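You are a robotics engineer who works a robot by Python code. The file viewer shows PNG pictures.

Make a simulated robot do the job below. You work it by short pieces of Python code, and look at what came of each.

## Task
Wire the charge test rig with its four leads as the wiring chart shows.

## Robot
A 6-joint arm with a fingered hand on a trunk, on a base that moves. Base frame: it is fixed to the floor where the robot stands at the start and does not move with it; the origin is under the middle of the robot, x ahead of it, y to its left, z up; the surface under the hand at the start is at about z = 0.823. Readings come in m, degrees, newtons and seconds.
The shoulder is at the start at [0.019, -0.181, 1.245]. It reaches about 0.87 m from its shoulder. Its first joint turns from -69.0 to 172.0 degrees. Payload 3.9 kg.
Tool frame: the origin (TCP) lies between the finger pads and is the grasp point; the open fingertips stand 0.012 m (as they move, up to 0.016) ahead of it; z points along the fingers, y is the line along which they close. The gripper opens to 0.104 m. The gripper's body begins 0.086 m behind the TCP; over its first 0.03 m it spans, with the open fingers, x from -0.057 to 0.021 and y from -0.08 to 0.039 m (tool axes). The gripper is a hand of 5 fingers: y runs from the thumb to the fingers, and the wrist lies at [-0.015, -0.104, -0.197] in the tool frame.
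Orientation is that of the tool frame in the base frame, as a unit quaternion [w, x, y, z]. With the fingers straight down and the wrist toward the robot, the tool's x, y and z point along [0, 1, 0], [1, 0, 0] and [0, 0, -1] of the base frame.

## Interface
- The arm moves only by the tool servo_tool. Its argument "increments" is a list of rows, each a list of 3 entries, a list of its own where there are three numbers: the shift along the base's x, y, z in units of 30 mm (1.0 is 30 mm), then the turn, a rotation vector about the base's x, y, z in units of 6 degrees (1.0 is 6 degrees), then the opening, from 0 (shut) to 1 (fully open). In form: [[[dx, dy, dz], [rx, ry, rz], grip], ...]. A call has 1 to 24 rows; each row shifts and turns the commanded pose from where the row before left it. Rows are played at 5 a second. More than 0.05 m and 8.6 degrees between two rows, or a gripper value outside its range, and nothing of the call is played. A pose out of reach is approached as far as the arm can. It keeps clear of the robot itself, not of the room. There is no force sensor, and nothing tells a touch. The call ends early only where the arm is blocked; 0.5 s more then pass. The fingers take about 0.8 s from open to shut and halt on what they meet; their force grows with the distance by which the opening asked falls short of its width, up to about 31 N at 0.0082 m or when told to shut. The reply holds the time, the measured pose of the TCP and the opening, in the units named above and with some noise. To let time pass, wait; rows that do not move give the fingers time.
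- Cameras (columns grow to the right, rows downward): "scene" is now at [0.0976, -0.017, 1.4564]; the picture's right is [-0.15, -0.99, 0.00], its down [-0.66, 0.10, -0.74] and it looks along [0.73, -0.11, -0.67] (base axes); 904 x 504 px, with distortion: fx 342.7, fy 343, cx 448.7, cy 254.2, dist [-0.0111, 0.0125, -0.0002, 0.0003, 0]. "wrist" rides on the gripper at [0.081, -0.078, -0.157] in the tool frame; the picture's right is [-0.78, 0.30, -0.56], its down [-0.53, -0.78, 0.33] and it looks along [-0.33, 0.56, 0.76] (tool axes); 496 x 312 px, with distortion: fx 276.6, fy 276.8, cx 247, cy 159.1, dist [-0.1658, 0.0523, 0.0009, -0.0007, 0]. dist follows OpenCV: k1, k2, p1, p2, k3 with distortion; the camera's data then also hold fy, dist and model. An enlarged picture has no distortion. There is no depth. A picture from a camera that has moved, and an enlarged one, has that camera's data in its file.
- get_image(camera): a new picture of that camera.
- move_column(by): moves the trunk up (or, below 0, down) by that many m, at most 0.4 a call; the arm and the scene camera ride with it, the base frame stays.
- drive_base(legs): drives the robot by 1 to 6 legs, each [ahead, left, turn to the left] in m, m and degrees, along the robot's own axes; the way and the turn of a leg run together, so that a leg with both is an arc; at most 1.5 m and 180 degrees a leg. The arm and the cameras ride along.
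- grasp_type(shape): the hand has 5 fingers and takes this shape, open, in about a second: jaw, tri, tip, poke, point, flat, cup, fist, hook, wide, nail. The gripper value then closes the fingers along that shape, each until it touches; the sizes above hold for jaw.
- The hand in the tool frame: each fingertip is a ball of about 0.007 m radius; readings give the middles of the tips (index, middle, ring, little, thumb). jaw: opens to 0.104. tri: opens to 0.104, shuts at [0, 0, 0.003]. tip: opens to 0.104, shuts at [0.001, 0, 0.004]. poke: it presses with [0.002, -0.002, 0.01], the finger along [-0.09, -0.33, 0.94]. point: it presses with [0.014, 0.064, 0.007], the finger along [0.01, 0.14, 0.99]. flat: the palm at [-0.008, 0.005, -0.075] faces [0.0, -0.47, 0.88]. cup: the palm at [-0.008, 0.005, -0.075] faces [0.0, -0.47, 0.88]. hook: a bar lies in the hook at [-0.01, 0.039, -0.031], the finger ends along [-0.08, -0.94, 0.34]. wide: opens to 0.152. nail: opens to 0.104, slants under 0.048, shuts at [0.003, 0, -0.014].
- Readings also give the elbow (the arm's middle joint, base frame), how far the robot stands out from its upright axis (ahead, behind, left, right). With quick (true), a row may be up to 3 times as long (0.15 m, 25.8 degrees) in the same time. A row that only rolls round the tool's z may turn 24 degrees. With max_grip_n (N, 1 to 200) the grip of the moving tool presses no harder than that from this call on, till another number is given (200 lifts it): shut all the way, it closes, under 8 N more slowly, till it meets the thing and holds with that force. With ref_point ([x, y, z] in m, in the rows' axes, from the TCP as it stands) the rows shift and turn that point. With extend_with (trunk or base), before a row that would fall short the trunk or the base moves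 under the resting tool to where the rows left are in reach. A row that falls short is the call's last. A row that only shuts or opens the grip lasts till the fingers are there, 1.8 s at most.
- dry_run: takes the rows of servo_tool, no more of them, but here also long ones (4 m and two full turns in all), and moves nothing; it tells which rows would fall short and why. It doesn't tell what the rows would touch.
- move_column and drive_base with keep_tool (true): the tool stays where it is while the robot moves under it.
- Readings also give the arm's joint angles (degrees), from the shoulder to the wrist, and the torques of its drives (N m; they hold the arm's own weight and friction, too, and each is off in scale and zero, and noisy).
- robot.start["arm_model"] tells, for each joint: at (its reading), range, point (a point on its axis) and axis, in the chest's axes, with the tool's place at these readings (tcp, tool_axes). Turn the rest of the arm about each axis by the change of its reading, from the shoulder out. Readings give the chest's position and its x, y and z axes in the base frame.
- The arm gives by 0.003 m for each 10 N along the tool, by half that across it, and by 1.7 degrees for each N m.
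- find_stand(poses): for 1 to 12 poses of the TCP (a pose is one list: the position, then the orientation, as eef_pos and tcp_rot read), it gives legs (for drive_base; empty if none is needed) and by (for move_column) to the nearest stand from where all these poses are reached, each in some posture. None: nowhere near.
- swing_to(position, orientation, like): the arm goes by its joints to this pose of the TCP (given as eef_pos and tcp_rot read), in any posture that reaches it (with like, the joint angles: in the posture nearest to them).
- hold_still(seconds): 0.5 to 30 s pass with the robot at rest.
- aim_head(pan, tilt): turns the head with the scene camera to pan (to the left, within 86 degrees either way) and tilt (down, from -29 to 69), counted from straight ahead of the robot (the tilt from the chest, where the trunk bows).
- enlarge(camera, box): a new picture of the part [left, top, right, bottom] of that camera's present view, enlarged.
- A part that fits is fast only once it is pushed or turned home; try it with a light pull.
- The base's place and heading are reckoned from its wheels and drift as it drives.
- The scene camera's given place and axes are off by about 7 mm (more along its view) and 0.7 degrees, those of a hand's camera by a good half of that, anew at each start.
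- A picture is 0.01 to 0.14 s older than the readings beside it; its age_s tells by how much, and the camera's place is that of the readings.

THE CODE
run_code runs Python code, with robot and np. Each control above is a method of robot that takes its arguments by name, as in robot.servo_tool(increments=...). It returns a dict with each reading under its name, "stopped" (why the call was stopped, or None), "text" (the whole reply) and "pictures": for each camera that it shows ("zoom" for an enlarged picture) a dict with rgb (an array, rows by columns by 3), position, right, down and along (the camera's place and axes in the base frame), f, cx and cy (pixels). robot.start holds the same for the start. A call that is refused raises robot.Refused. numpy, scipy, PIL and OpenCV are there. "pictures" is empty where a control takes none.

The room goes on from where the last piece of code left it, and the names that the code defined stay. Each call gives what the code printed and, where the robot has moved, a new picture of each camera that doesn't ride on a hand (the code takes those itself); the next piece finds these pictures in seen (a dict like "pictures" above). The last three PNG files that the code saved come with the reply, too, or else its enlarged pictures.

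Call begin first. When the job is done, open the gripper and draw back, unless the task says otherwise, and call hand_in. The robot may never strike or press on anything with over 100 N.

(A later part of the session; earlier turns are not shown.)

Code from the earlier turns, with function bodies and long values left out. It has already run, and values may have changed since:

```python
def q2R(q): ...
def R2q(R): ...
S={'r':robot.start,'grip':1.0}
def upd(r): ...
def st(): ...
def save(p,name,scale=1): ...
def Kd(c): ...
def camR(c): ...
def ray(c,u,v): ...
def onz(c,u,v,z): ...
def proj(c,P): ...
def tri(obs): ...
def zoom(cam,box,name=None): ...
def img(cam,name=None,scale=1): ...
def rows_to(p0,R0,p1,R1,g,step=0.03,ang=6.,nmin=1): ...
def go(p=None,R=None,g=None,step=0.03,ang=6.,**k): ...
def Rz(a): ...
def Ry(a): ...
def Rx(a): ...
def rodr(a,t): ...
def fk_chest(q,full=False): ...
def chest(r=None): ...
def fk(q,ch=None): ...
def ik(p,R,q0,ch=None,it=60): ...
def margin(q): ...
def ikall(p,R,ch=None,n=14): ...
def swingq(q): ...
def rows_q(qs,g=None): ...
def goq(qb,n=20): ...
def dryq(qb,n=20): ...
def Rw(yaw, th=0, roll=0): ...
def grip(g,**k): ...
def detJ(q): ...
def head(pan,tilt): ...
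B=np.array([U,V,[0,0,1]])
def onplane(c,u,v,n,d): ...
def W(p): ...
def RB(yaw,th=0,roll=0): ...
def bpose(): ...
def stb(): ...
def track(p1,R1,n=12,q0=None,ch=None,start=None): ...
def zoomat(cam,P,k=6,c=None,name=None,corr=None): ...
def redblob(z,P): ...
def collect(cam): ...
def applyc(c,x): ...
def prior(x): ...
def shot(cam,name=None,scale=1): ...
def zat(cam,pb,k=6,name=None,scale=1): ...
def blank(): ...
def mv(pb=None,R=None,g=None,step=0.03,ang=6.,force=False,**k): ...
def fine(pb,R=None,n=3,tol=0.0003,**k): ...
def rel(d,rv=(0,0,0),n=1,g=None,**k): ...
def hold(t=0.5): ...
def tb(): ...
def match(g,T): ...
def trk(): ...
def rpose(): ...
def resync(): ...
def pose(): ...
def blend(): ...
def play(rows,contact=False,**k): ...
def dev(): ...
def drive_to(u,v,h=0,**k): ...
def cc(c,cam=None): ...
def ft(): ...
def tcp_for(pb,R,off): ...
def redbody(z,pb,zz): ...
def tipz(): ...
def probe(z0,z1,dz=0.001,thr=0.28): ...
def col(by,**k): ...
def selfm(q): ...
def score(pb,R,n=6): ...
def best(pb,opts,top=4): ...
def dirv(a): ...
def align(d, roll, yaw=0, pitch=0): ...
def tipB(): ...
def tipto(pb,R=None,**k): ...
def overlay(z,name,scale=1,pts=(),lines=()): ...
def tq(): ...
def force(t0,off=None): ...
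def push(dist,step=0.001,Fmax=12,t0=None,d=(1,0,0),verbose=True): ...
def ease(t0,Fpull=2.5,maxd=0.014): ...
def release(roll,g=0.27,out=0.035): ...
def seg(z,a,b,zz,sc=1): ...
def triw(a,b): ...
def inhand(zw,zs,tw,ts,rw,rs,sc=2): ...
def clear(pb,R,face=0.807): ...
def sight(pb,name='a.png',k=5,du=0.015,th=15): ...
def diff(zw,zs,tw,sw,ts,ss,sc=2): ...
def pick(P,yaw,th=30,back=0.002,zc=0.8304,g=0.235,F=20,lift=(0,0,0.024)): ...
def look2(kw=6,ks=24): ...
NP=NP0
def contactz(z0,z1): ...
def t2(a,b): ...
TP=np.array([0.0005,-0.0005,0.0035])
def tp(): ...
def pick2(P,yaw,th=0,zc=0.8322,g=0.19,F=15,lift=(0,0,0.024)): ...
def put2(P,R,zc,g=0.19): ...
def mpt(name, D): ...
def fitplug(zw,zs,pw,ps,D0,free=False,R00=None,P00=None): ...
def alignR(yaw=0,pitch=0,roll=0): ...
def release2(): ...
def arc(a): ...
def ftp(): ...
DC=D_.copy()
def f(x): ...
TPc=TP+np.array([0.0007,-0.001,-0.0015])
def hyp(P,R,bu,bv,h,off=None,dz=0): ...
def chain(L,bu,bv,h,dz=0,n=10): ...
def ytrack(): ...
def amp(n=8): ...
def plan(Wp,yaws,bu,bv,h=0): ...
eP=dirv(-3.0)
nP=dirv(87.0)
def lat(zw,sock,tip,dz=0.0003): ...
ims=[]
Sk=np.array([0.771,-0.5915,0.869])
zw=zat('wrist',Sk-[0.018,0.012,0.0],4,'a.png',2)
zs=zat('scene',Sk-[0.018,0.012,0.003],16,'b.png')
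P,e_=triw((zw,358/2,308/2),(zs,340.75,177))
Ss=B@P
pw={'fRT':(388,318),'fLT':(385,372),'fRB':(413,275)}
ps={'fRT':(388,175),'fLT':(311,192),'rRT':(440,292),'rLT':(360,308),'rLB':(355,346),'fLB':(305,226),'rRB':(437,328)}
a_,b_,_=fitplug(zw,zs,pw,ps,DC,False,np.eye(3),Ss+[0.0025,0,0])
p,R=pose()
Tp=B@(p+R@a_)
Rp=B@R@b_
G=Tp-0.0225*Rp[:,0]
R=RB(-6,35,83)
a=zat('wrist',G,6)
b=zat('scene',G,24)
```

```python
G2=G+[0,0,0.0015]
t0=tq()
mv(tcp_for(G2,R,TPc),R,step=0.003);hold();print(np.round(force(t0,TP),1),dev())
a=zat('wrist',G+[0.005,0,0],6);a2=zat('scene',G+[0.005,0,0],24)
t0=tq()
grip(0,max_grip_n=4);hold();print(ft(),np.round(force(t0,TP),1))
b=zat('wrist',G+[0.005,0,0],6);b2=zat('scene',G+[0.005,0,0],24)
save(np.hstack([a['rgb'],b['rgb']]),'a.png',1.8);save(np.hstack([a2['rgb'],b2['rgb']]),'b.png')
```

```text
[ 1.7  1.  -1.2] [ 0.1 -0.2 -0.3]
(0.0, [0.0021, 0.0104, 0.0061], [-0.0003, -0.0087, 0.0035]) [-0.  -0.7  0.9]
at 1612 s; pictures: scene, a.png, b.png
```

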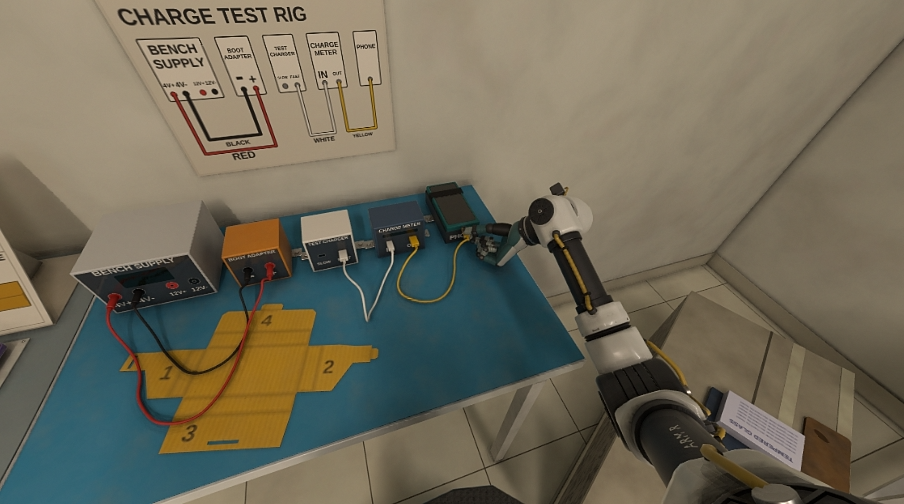

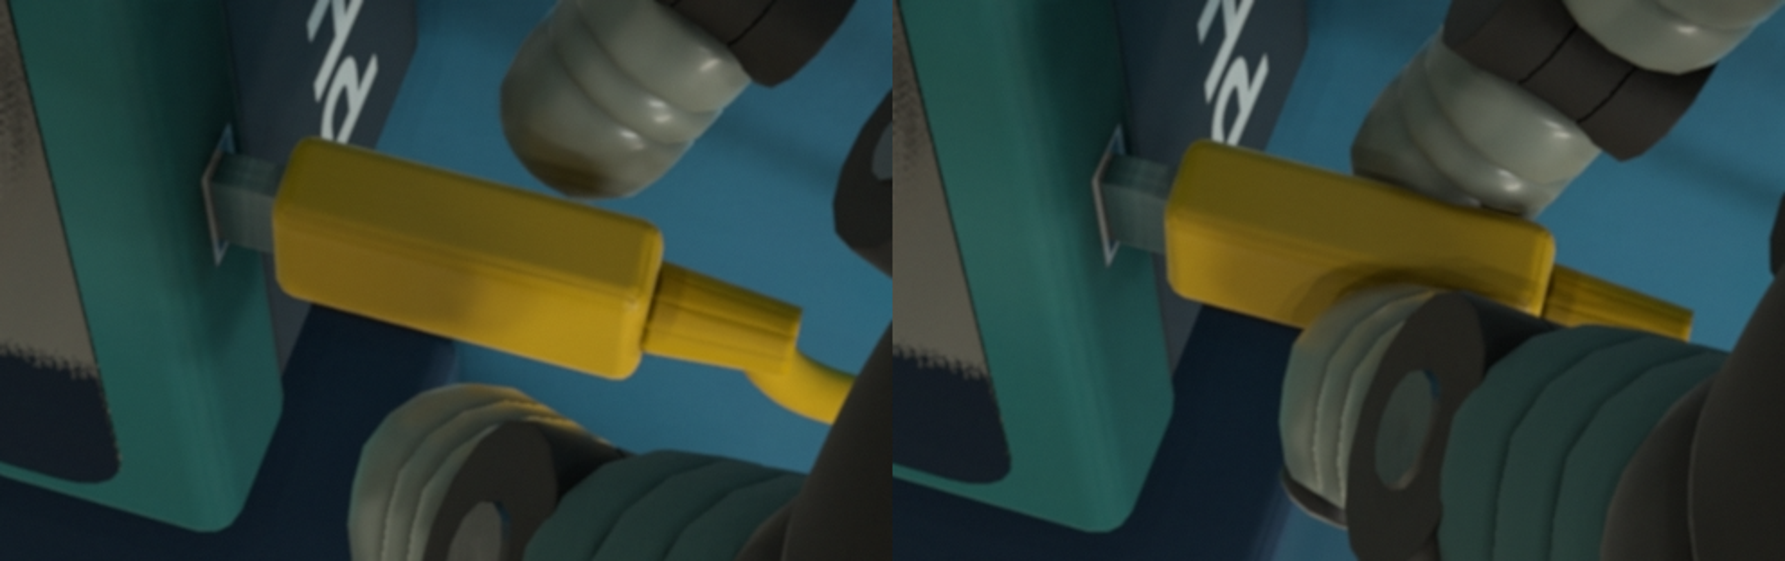

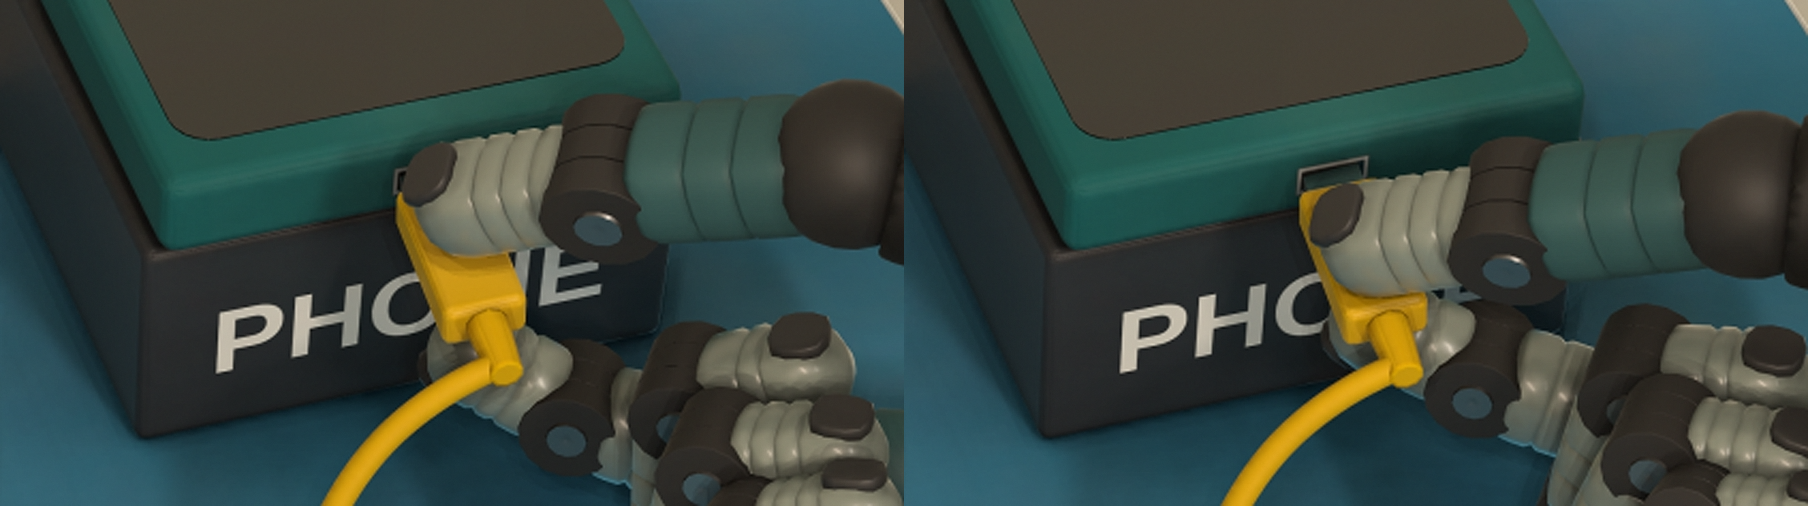

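```python
import inspect
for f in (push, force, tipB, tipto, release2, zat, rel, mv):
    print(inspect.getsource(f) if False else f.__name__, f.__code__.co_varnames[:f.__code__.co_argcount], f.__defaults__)
print(pose())
print(G, G2, TPc, Ss, eP, nP)
zat('wrist',G+np.array([0.005,0,0]),6,'w1')
zat('scene',G+np.array([0.005,0,0]),24,'s1')
```

```text
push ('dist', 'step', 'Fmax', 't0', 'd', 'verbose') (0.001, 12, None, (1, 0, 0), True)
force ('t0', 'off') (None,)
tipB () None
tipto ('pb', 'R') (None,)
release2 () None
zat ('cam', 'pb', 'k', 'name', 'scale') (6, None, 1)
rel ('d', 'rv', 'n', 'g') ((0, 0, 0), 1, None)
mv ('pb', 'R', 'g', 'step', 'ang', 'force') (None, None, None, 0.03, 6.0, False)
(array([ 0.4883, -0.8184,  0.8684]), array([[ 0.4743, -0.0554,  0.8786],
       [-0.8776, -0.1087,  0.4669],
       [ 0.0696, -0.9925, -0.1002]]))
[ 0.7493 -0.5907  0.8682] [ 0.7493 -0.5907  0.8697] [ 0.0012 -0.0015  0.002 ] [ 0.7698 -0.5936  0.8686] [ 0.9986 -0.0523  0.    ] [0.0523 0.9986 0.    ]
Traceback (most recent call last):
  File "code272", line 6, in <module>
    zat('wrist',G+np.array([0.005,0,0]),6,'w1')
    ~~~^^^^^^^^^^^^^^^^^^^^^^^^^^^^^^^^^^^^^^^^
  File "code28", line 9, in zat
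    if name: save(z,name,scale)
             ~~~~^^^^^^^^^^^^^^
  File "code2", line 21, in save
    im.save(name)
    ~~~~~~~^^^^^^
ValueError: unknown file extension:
at 1612 s; pictures: 2870_zoom.png
```

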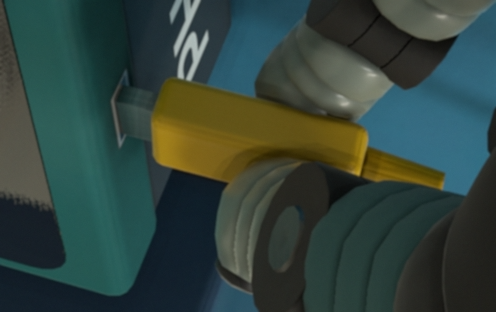

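```python
zat('wrist',G+np.array([0.005,0,0]),5,'w1.png',2)
zat('scene',G+np.array([0.005,0,0]),20,'s1.png',1)
shot('scene','s0.png',1)
print(stb()); print(force(t0))
```

```text
t 1611.9 tcpB [ 0.7471 -0.5917  0.8684] w 0.0 J [ 28.   30.8  87.3  63.5 -77.5 130.4] baseB [ 0.1339 -0.2872] 0.1 chestz 1.1891
None
[-0.0821 -0.6597  0.909 ]
at 1612 s; pictures: w1.png, s1.png, s0.png
```

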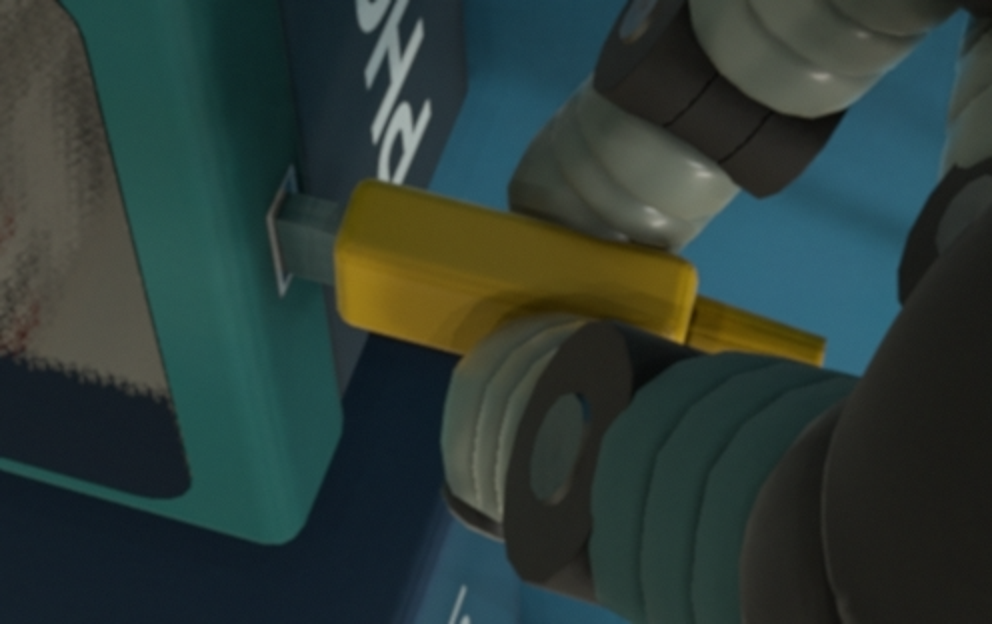

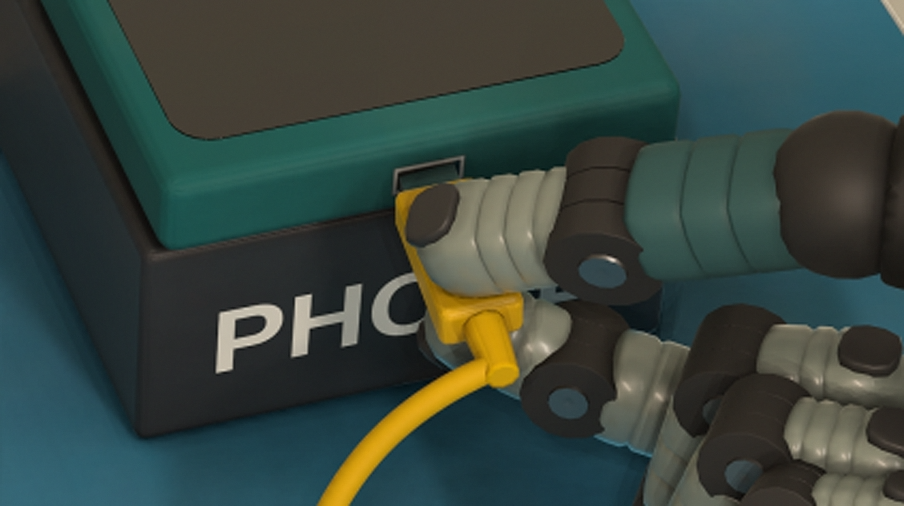

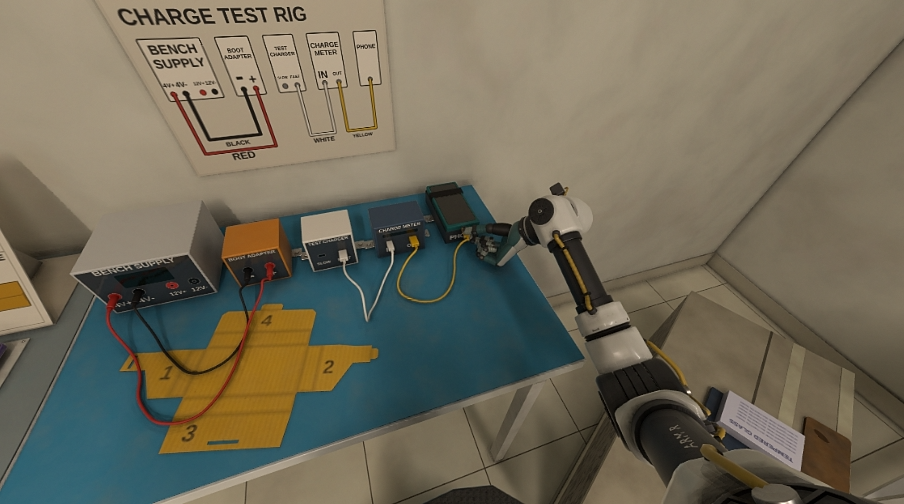

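```python
grip(0,max_grip_n=25)
hold()
p,R=pose()
TIP=TPc+R.T@W(np.array([0.022,0,0]))
print('F',force(t0))
SOCK=tipB()-0.002*eP
print(tipB(),SOCK)
push(0.003,0.001,14,t0=t0,d=eP+0.1*nP+np.array([0,0,0.2]))
zat('wrist',G+np.array([0.005,0,0]),5,'w1.png',2)
zat('scene',G+np.array([0.005,0,0]),20,'s1.png',1)
```

```text
F [0.0727 0.1772 0.9379]
[ 0.7713 -0.5908  0.8697] [ 0.7693 -0.5907  0.8697]
[ 3.  -0.1  0.2] [-0.6  0.1 -0.5] [1.8 0.2 1.1]
[ 4.  -0.   0.4] [-0.8  0.7 -2.9] [3.4 0.  1. ]
[5.  0.  0.6] [-1.2  0.5 -3.1] [7.9 0.  2. ]
at 1615 s; pictures: scene, w1.png, s1.png
```

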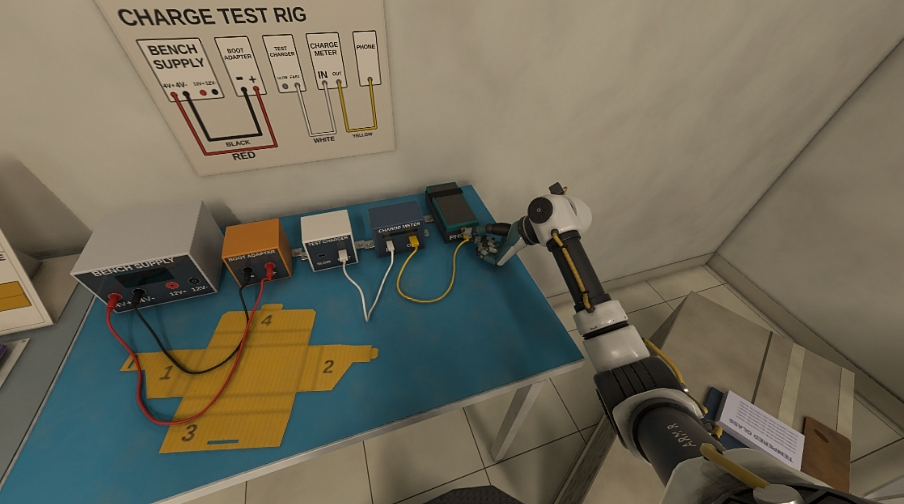

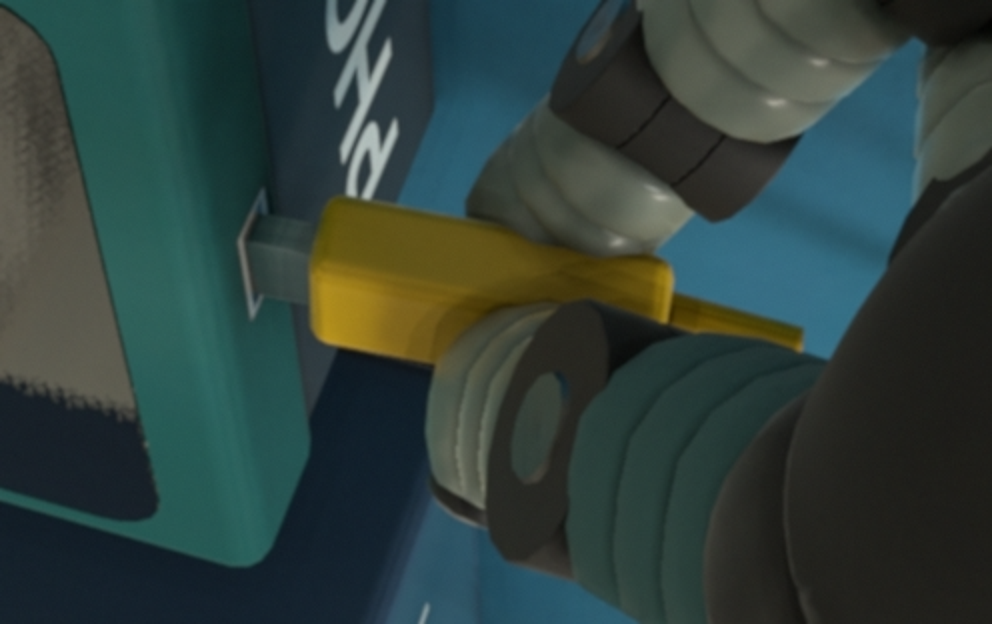

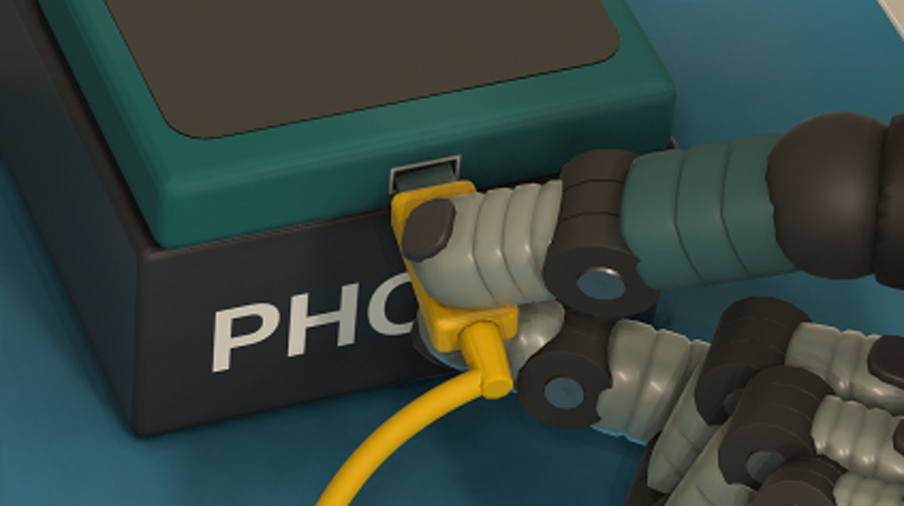

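```python
rel([0,-0.0003,0.0015],n=2,contact=True)
print(force(t0))
zat('wrist',G+np.array([0.005,0,0]),5,'w1.png',2)
zat('scene',G+np.array([0.005,0,0]),20,'s1.png',1)
```

```text
[ 5.808  -0.7446  3.2375]
at 1615 s; pictures: scene, w1.png, s1.png
```

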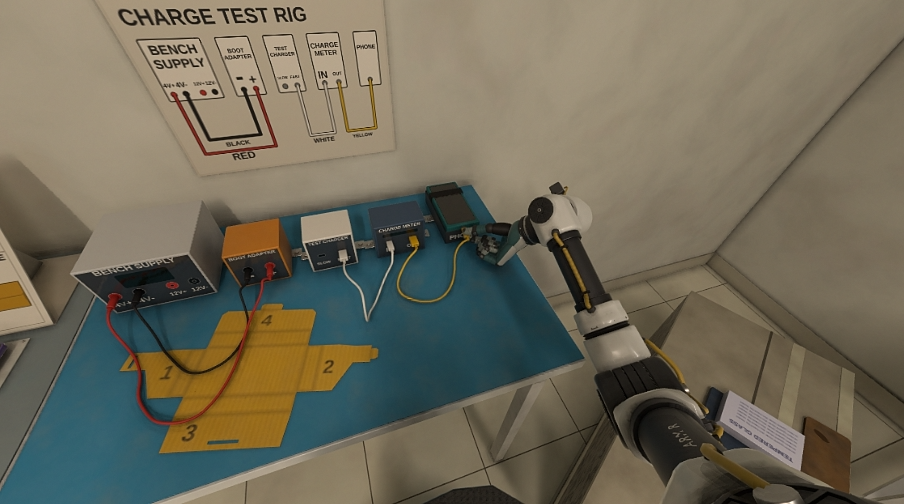

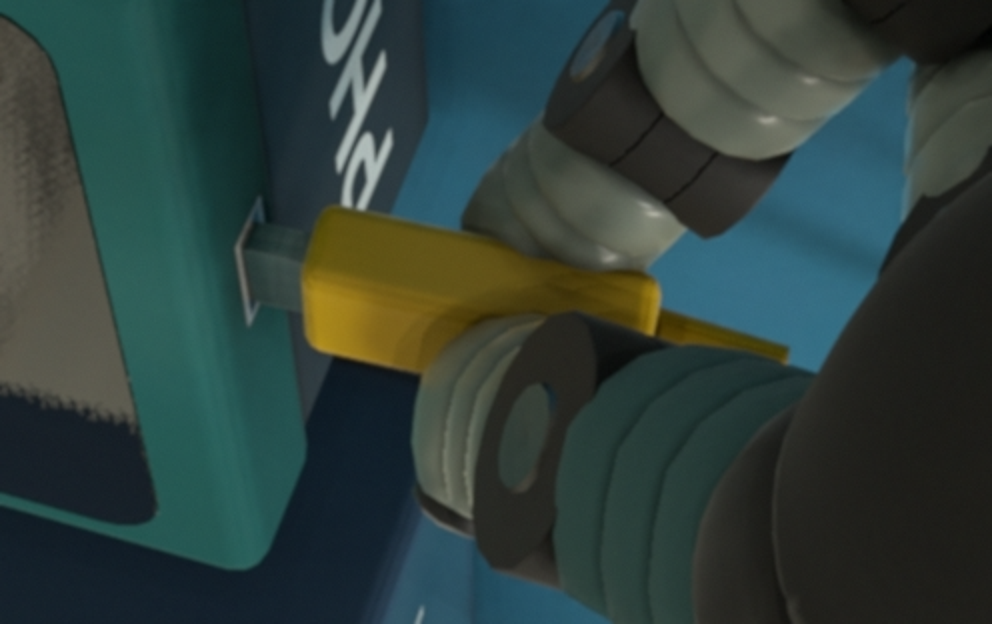

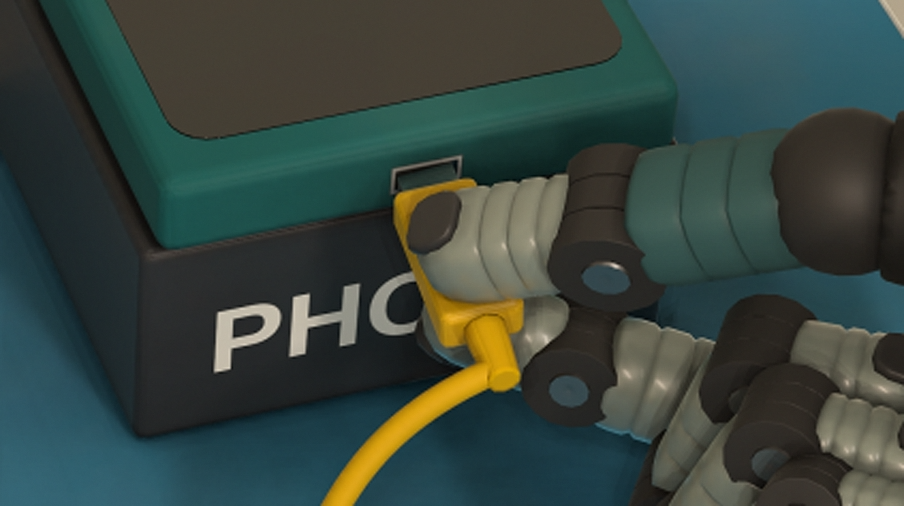

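```python
push(0.004,0.001,16,t0=t0,d=eP+0.0*nP+np.array([0,0,0.2]))
zat('wrist',G+np.array([0.005,0,0]),5,'w1.png',2)
zat('scene',G+np.array([0.005,0,0]),20,'s1.png',1)
```

```text
[ 6.  -0.3  2.3] [-2.   0.6 -4. ] [ 8.1 -0.7  3.9]
[ 7.  -0.4  2.5] [-2.8  1.  -4.1] [10.  -0.4  3.7]
[ 8.  -0.4  2.7] [-4.6 -0.4 -3.6] [12.2 -0.2  3.8]
[ 9.  -0.5  2.9] [-5.5 -0.4 -3.8] [12.6  0.   3.6]
at 1617 s; pictures: scene, w1.png, s1.png
```

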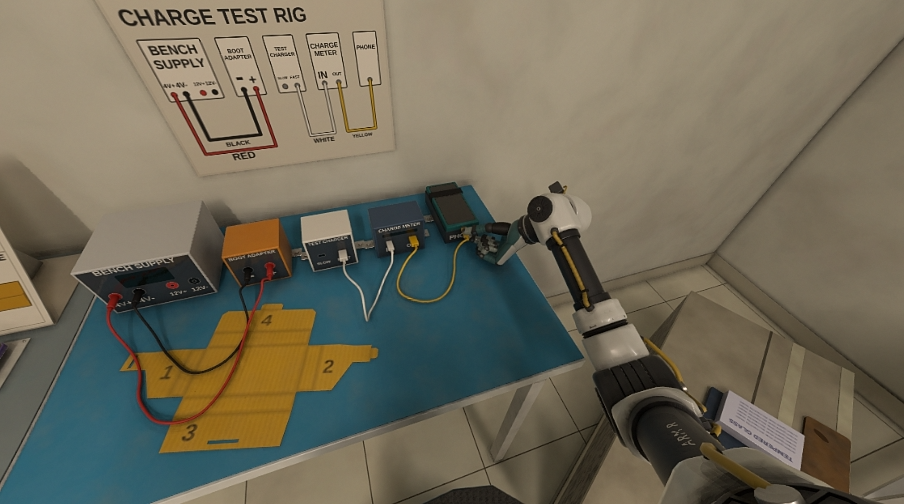

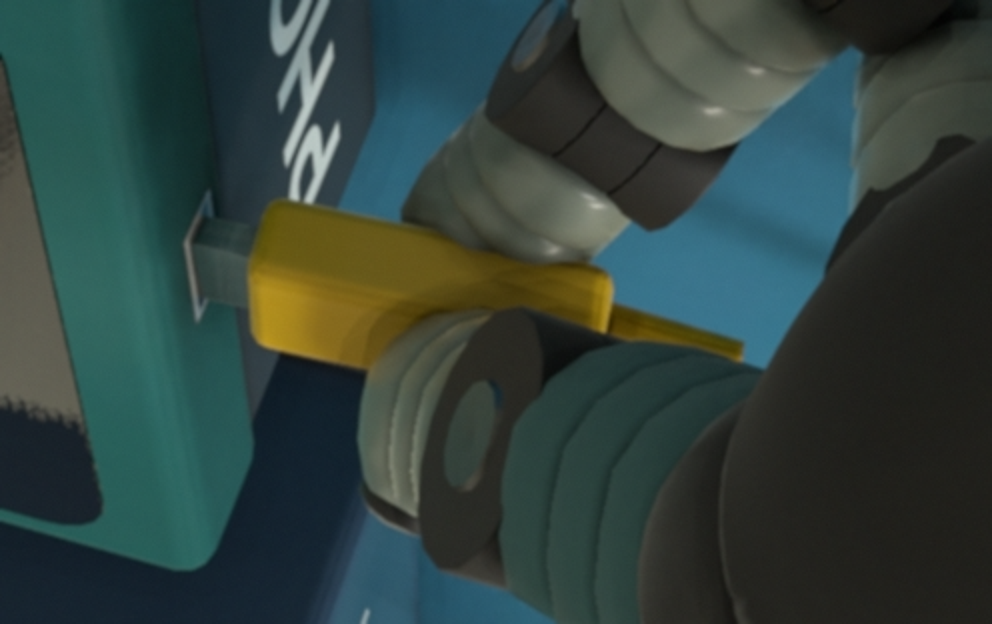

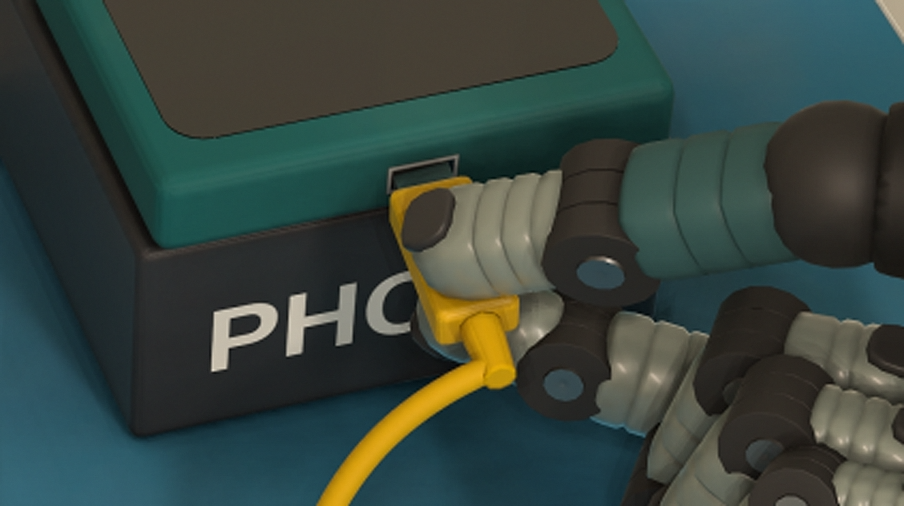

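```python
push(0.004,0.001,18,t0=t0,d=eP+0.0*nP+np.array([0,0,0.1]))
zat('wrist',G+np.array([0.005,0,0]),5,'w1.png',2)
zat('scene',G+np.array([0.005,0,0]),20,'s1.png',1)
```

```text
[10.  -0.5  3. ] [-6.4  0.1 -4.4] [15.2  0.   3.6]
[11.  -0.6  3.1] [-6.9  0.1 -4. ] [16.5 -0.5  4. ]
[12.  -0.6  3.2] [-6.5  0.8 -3.6] [18.2 -0.   3.5]
at 1618 s; pictures: scene, w1.png, s1.png
```

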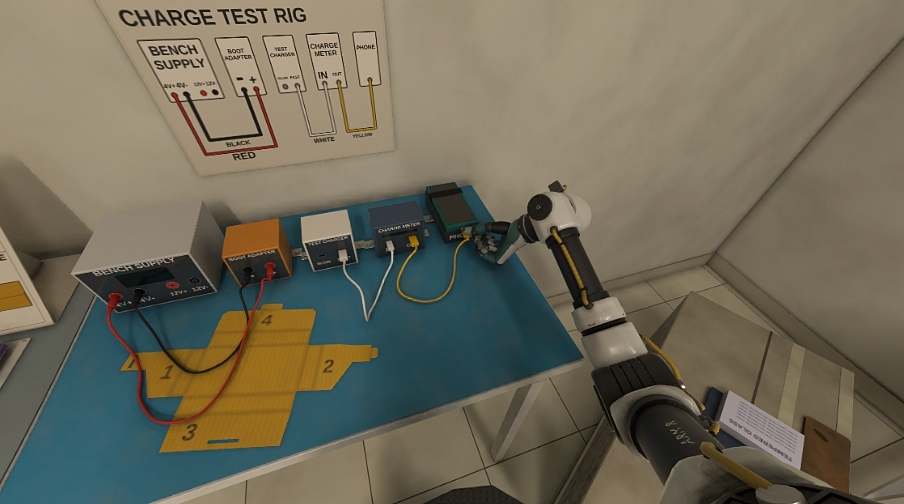

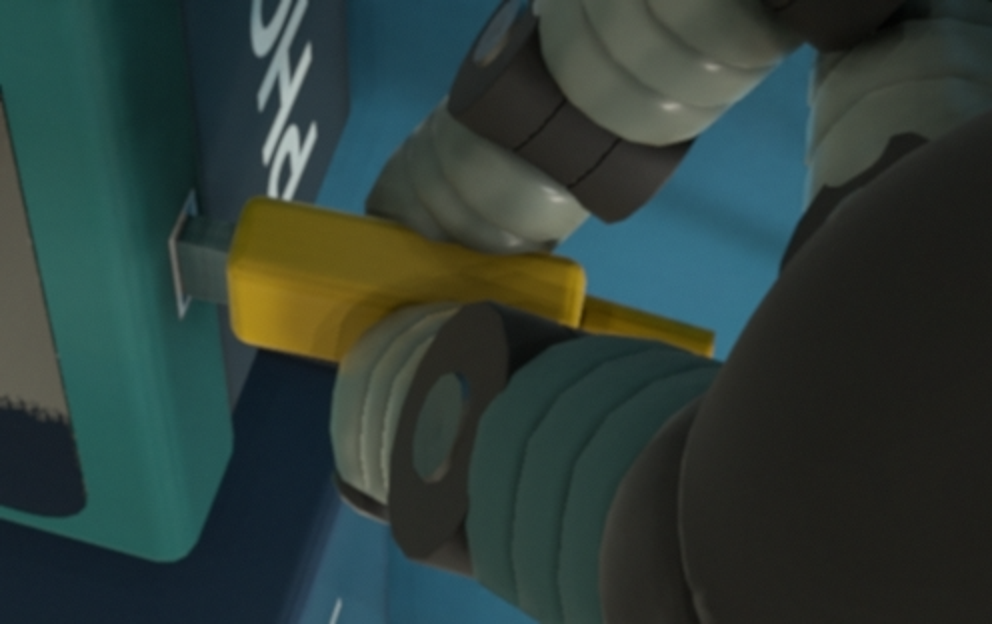

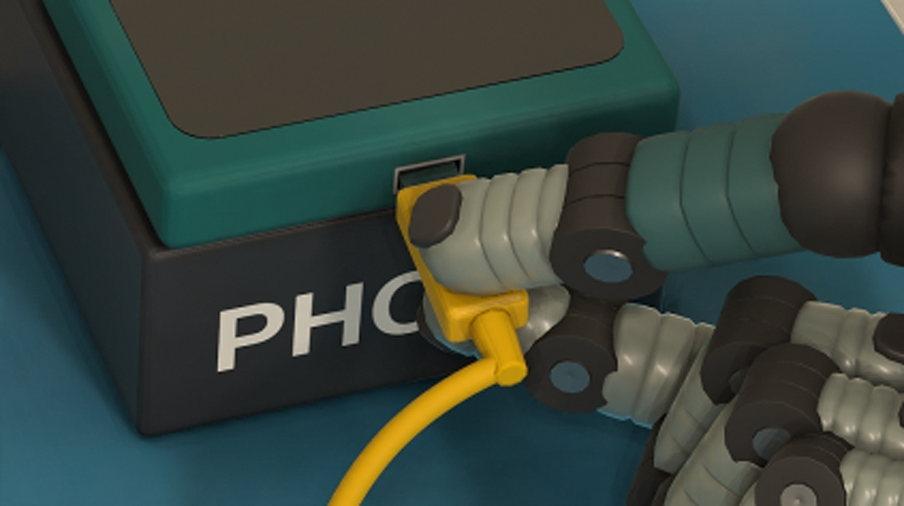

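```python
print(DC)
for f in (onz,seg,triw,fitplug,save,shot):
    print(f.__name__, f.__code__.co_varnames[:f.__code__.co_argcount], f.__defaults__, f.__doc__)
zw=zat('wrist',G+np.array([0.005,0,0]),5)
zs=zat('scene',G+np.array([0.005,0,0]),20)
print(zs.keys())
def prj(z,pb):
    P=W(np.array(pb))-np.array(z['position'])
    return np.array([z['cx']+z['f']*P@np.array(z['right'])/(P@np.array(z['along'])), z['cy']+z['f']*P@np.array(z['down'])/(P@np.array(z['along']))])
for L in (0,0.004,0.028,0.038,0.04):
    print(L,prj(zs,Ss-L*eP)-prj(zs,Ss),2*(prj(zw,Ss-L*eP)-prj(zw,Ss)))
print(prj(zs,Ss),2*prj(zw,Ss))
print('dz',prj(zs,Ss-0.038*eP+[0,0,0.001])-prj(zs,Ss-0.038*eP),2*(prj(zw,Ss-0.038*eP+[0,0,0.001])-prj(zw,Ss-0.038*eP)))
print('dv',prj(zs,Ss-0.038*eP+0.001*nP)-prj(zs,Ss-0.038*eP),2*(prj(zw,Ss-0.038*eP+0.001*nP)-prj(zw,Ss-0.038*eP)))
save(zw,'w1.png',2);save(zs,'s1.png',1)
print(force(t0))
```

```text
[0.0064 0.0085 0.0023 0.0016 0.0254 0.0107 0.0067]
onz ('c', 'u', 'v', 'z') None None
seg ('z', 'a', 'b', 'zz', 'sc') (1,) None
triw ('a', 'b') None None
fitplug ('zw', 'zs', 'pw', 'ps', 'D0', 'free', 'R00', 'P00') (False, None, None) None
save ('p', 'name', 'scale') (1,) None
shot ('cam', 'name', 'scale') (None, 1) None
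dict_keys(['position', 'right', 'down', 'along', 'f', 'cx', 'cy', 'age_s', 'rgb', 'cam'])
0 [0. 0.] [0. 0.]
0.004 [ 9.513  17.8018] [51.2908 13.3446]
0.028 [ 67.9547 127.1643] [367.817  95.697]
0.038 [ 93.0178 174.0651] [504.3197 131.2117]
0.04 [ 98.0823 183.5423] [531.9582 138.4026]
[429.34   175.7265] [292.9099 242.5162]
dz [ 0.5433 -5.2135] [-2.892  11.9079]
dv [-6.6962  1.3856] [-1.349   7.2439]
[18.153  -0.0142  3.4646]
at 1618 s; pictures: w1.png, s1.png
```

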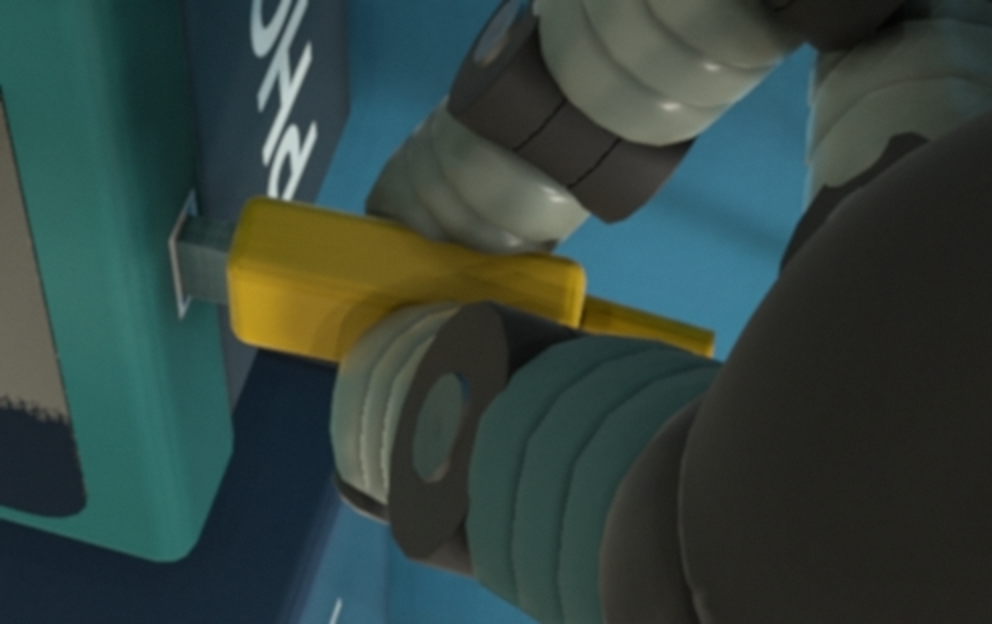

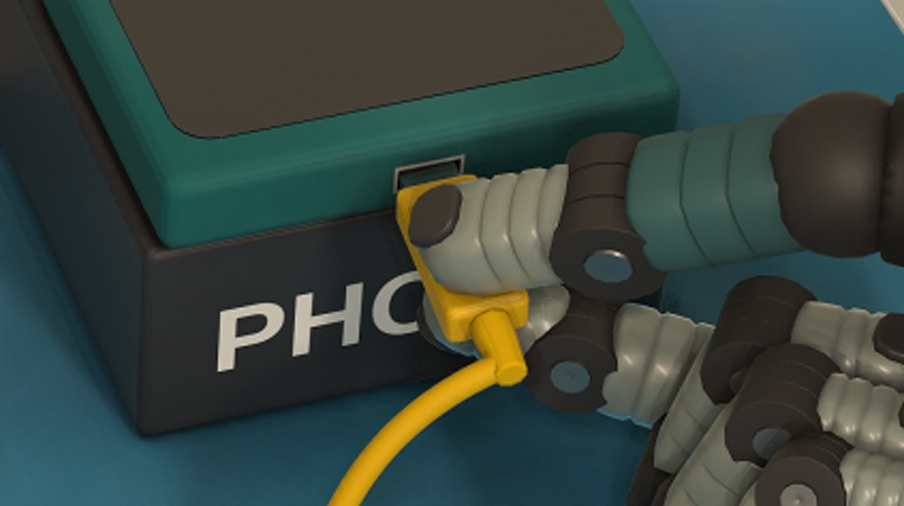

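```python
from scipy.spatial.transform import Rotation as Rot
p,R=pose()
tb=tipB().copy()
Rn=Rot.from_rotvec(np.radians(3.5)*W(nP)).as_matrix()@Rot.from_rotvec([0,0,np.radians(2)]).as_matrix()@R
pb=tcp_for(tb-0.001*eP,Rn,TIP)
print(B(p),pb)
mv(pb,Rn,ang=1.0,contact=True)
hold()
print(force(t0),dev())
zat('wrist',G+np.array([0.005,0,0]),5,'w1.png',2)
zat('scene',G+np.array([0.005,0,0]),20,'s1.png',1)
```

```text
Traceback (most recent call last):
  File "code279", line 6, in <module>
    print(B(p),pb)
          ~^^^
TypeError: 'numpy.ndarray' object is not callable
at 1618 s; pictures: none, as the robot has not moved
```

```python
print(B, type(W), W(np.array([1.,0,0])))
print(p,pb,tb)
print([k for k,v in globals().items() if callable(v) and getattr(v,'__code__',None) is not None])
import dis
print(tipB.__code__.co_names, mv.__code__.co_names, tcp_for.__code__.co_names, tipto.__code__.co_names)
```

```text
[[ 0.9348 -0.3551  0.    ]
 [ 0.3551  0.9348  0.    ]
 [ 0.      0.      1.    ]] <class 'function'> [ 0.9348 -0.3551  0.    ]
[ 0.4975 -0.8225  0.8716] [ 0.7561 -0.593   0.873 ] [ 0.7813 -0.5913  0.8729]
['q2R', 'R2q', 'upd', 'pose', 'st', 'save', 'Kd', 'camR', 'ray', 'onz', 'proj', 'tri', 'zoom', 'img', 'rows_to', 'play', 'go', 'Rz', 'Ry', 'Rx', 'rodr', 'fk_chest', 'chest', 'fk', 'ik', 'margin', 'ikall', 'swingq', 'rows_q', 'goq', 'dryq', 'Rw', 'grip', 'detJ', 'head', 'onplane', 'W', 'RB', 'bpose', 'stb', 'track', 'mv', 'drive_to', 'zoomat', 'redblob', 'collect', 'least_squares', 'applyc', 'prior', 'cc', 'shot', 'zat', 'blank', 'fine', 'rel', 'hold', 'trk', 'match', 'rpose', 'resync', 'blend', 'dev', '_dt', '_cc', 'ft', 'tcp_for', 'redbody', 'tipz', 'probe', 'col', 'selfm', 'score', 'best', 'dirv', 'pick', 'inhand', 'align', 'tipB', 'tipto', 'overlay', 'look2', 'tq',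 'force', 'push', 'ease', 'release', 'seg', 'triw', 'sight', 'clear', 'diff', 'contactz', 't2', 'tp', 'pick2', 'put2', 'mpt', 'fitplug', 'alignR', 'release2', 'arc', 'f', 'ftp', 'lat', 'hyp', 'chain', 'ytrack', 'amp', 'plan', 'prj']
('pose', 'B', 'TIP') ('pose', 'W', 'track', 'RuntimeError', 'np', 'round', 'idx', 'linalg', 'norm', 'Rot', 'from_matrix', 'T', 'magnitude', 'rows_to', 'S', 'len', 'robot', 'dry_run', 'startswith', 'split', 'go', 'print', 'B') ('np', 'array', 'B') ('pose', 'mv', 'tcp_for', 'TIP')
at 1618 s; pictures: none, as the robot has not moved
```

```python
print(B.T@p, B@p, pb)
mv(pb,Rn,ang=1.0,contact=True)
hold()
print(force(t0),dev())
zat('wrist',G+np.array([0.005,0,0]),5,'w1.png',2)
zat('scene',G+np.array([0.005,0,0]),20,'s1.png',1)
```

```text
[ 0.173  -0.9455  0.8716] [ 0.7571 -0.5922  0.8716] [ 0.7561 -0.593   0.873 ]
[10.2086 -0.1513  2.6753] [-2.5 -0.1 -1.1]
at 1620 s; pictures: scene, w1.png, s1.png
```

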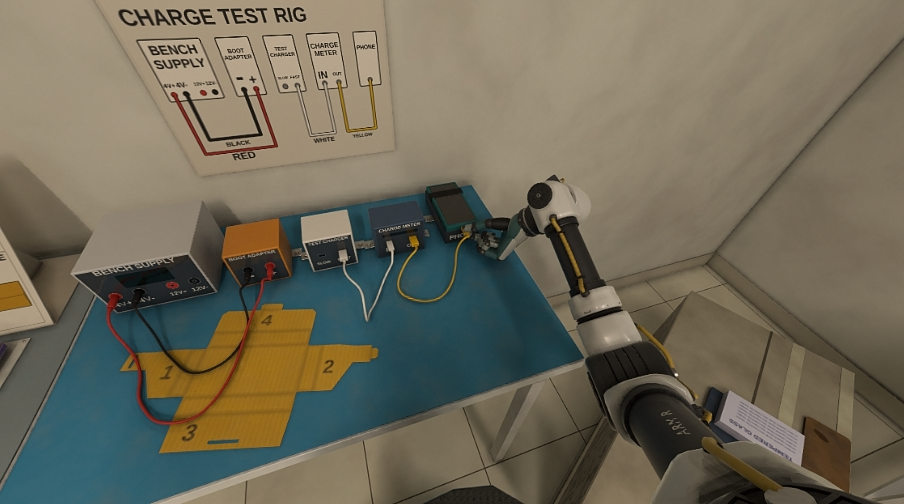

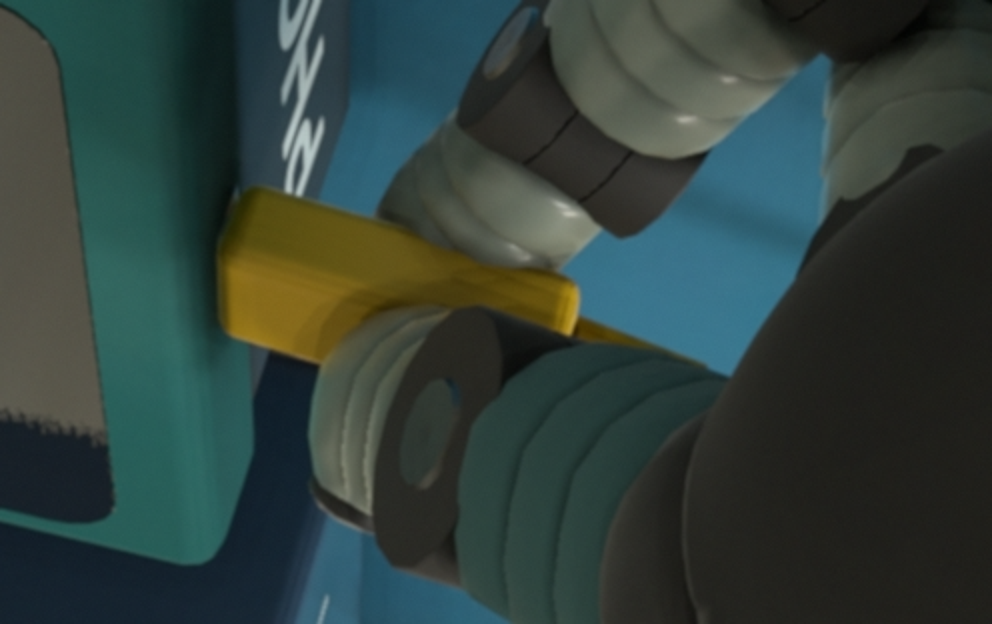

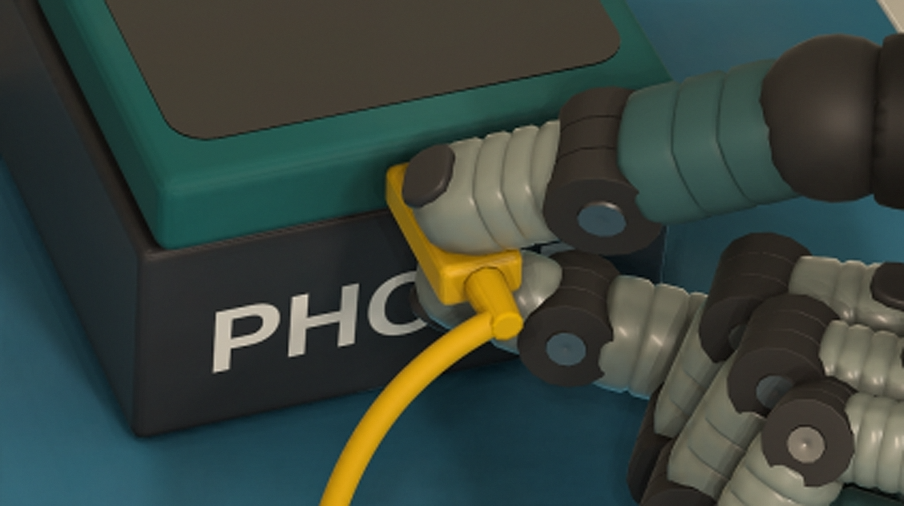

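```python
push(0.005,0.001,17,t0=t0,d=eP)
zat('wrist',G+np.array([0.005,0,0]),5,'w1.png',2)
zat('scene',G+np.array([0.005,0,0]),20,'s1.png',1)
```

```text
[12.  -0.6  3.2] [-3.2 -0.1 -1.5] [12.2  0.3  1.9]
[13.  -0.7  3.2] [-4.7 -0.2 -2.5] [12.8  0.7  1.4]
[14.  -0.7  3.2] [-5.2 -0.1 -2.6] [13.9  0.4  1.9]
[15.  -0.8  3.2] [-6.   0.  -2.5] [15.7  0.5  1.5]
[16.  -0.8  3.2] [-6.6 -0.2 -2.3] [18.1  0.3  2.2]
at 1622 s; pictures: scene, w1.png, s1.png
```

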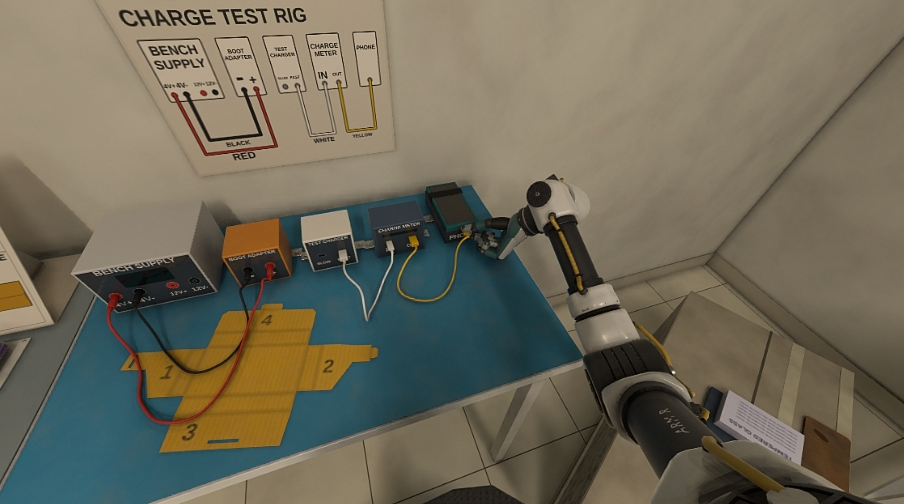

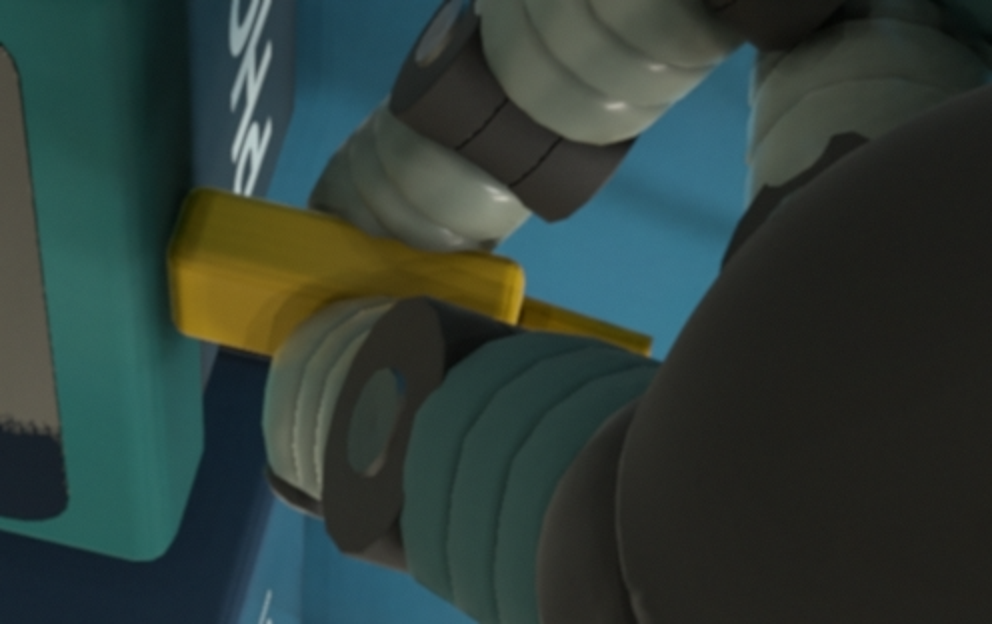

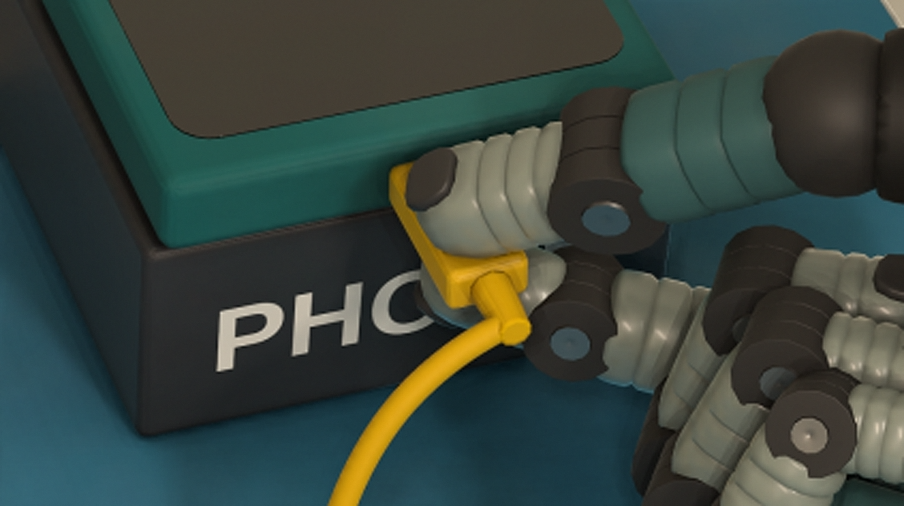

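```python
for i in range(12):
    rel(list(-0.001*eP+np.array([0,0,-0.0002 if i<7 else 0])),n=1,contact=True)
    F=force(t0); print(i+1,np.round(F,1))
    if F[0]<-2.0: break
zat('wrist',G+np.array([0.005,0,0]),5,'w1.png',2)
zat('scene',G+np.array([0.005,0,0]),20,'s1.png',1)
```

```text
1 [16.6  0.6  3.2]
2 [14.3  1.2  1.5]
3 [12.5  0.3  3.1]
4 [10.  -0.6  2.5]
5 [8.  0.  1.8]
6 [8.5 0.2 1.9]
7 [7.1 1.  1.6]
8 [4.1 0.8 1.9]
9 [1.9 0.7 2.5]
10 [-0.6  1.   2.5]
11 [-2.7  0.9  2.3]
at 1627 s; pictures: scene, w1.png, s1.png
```

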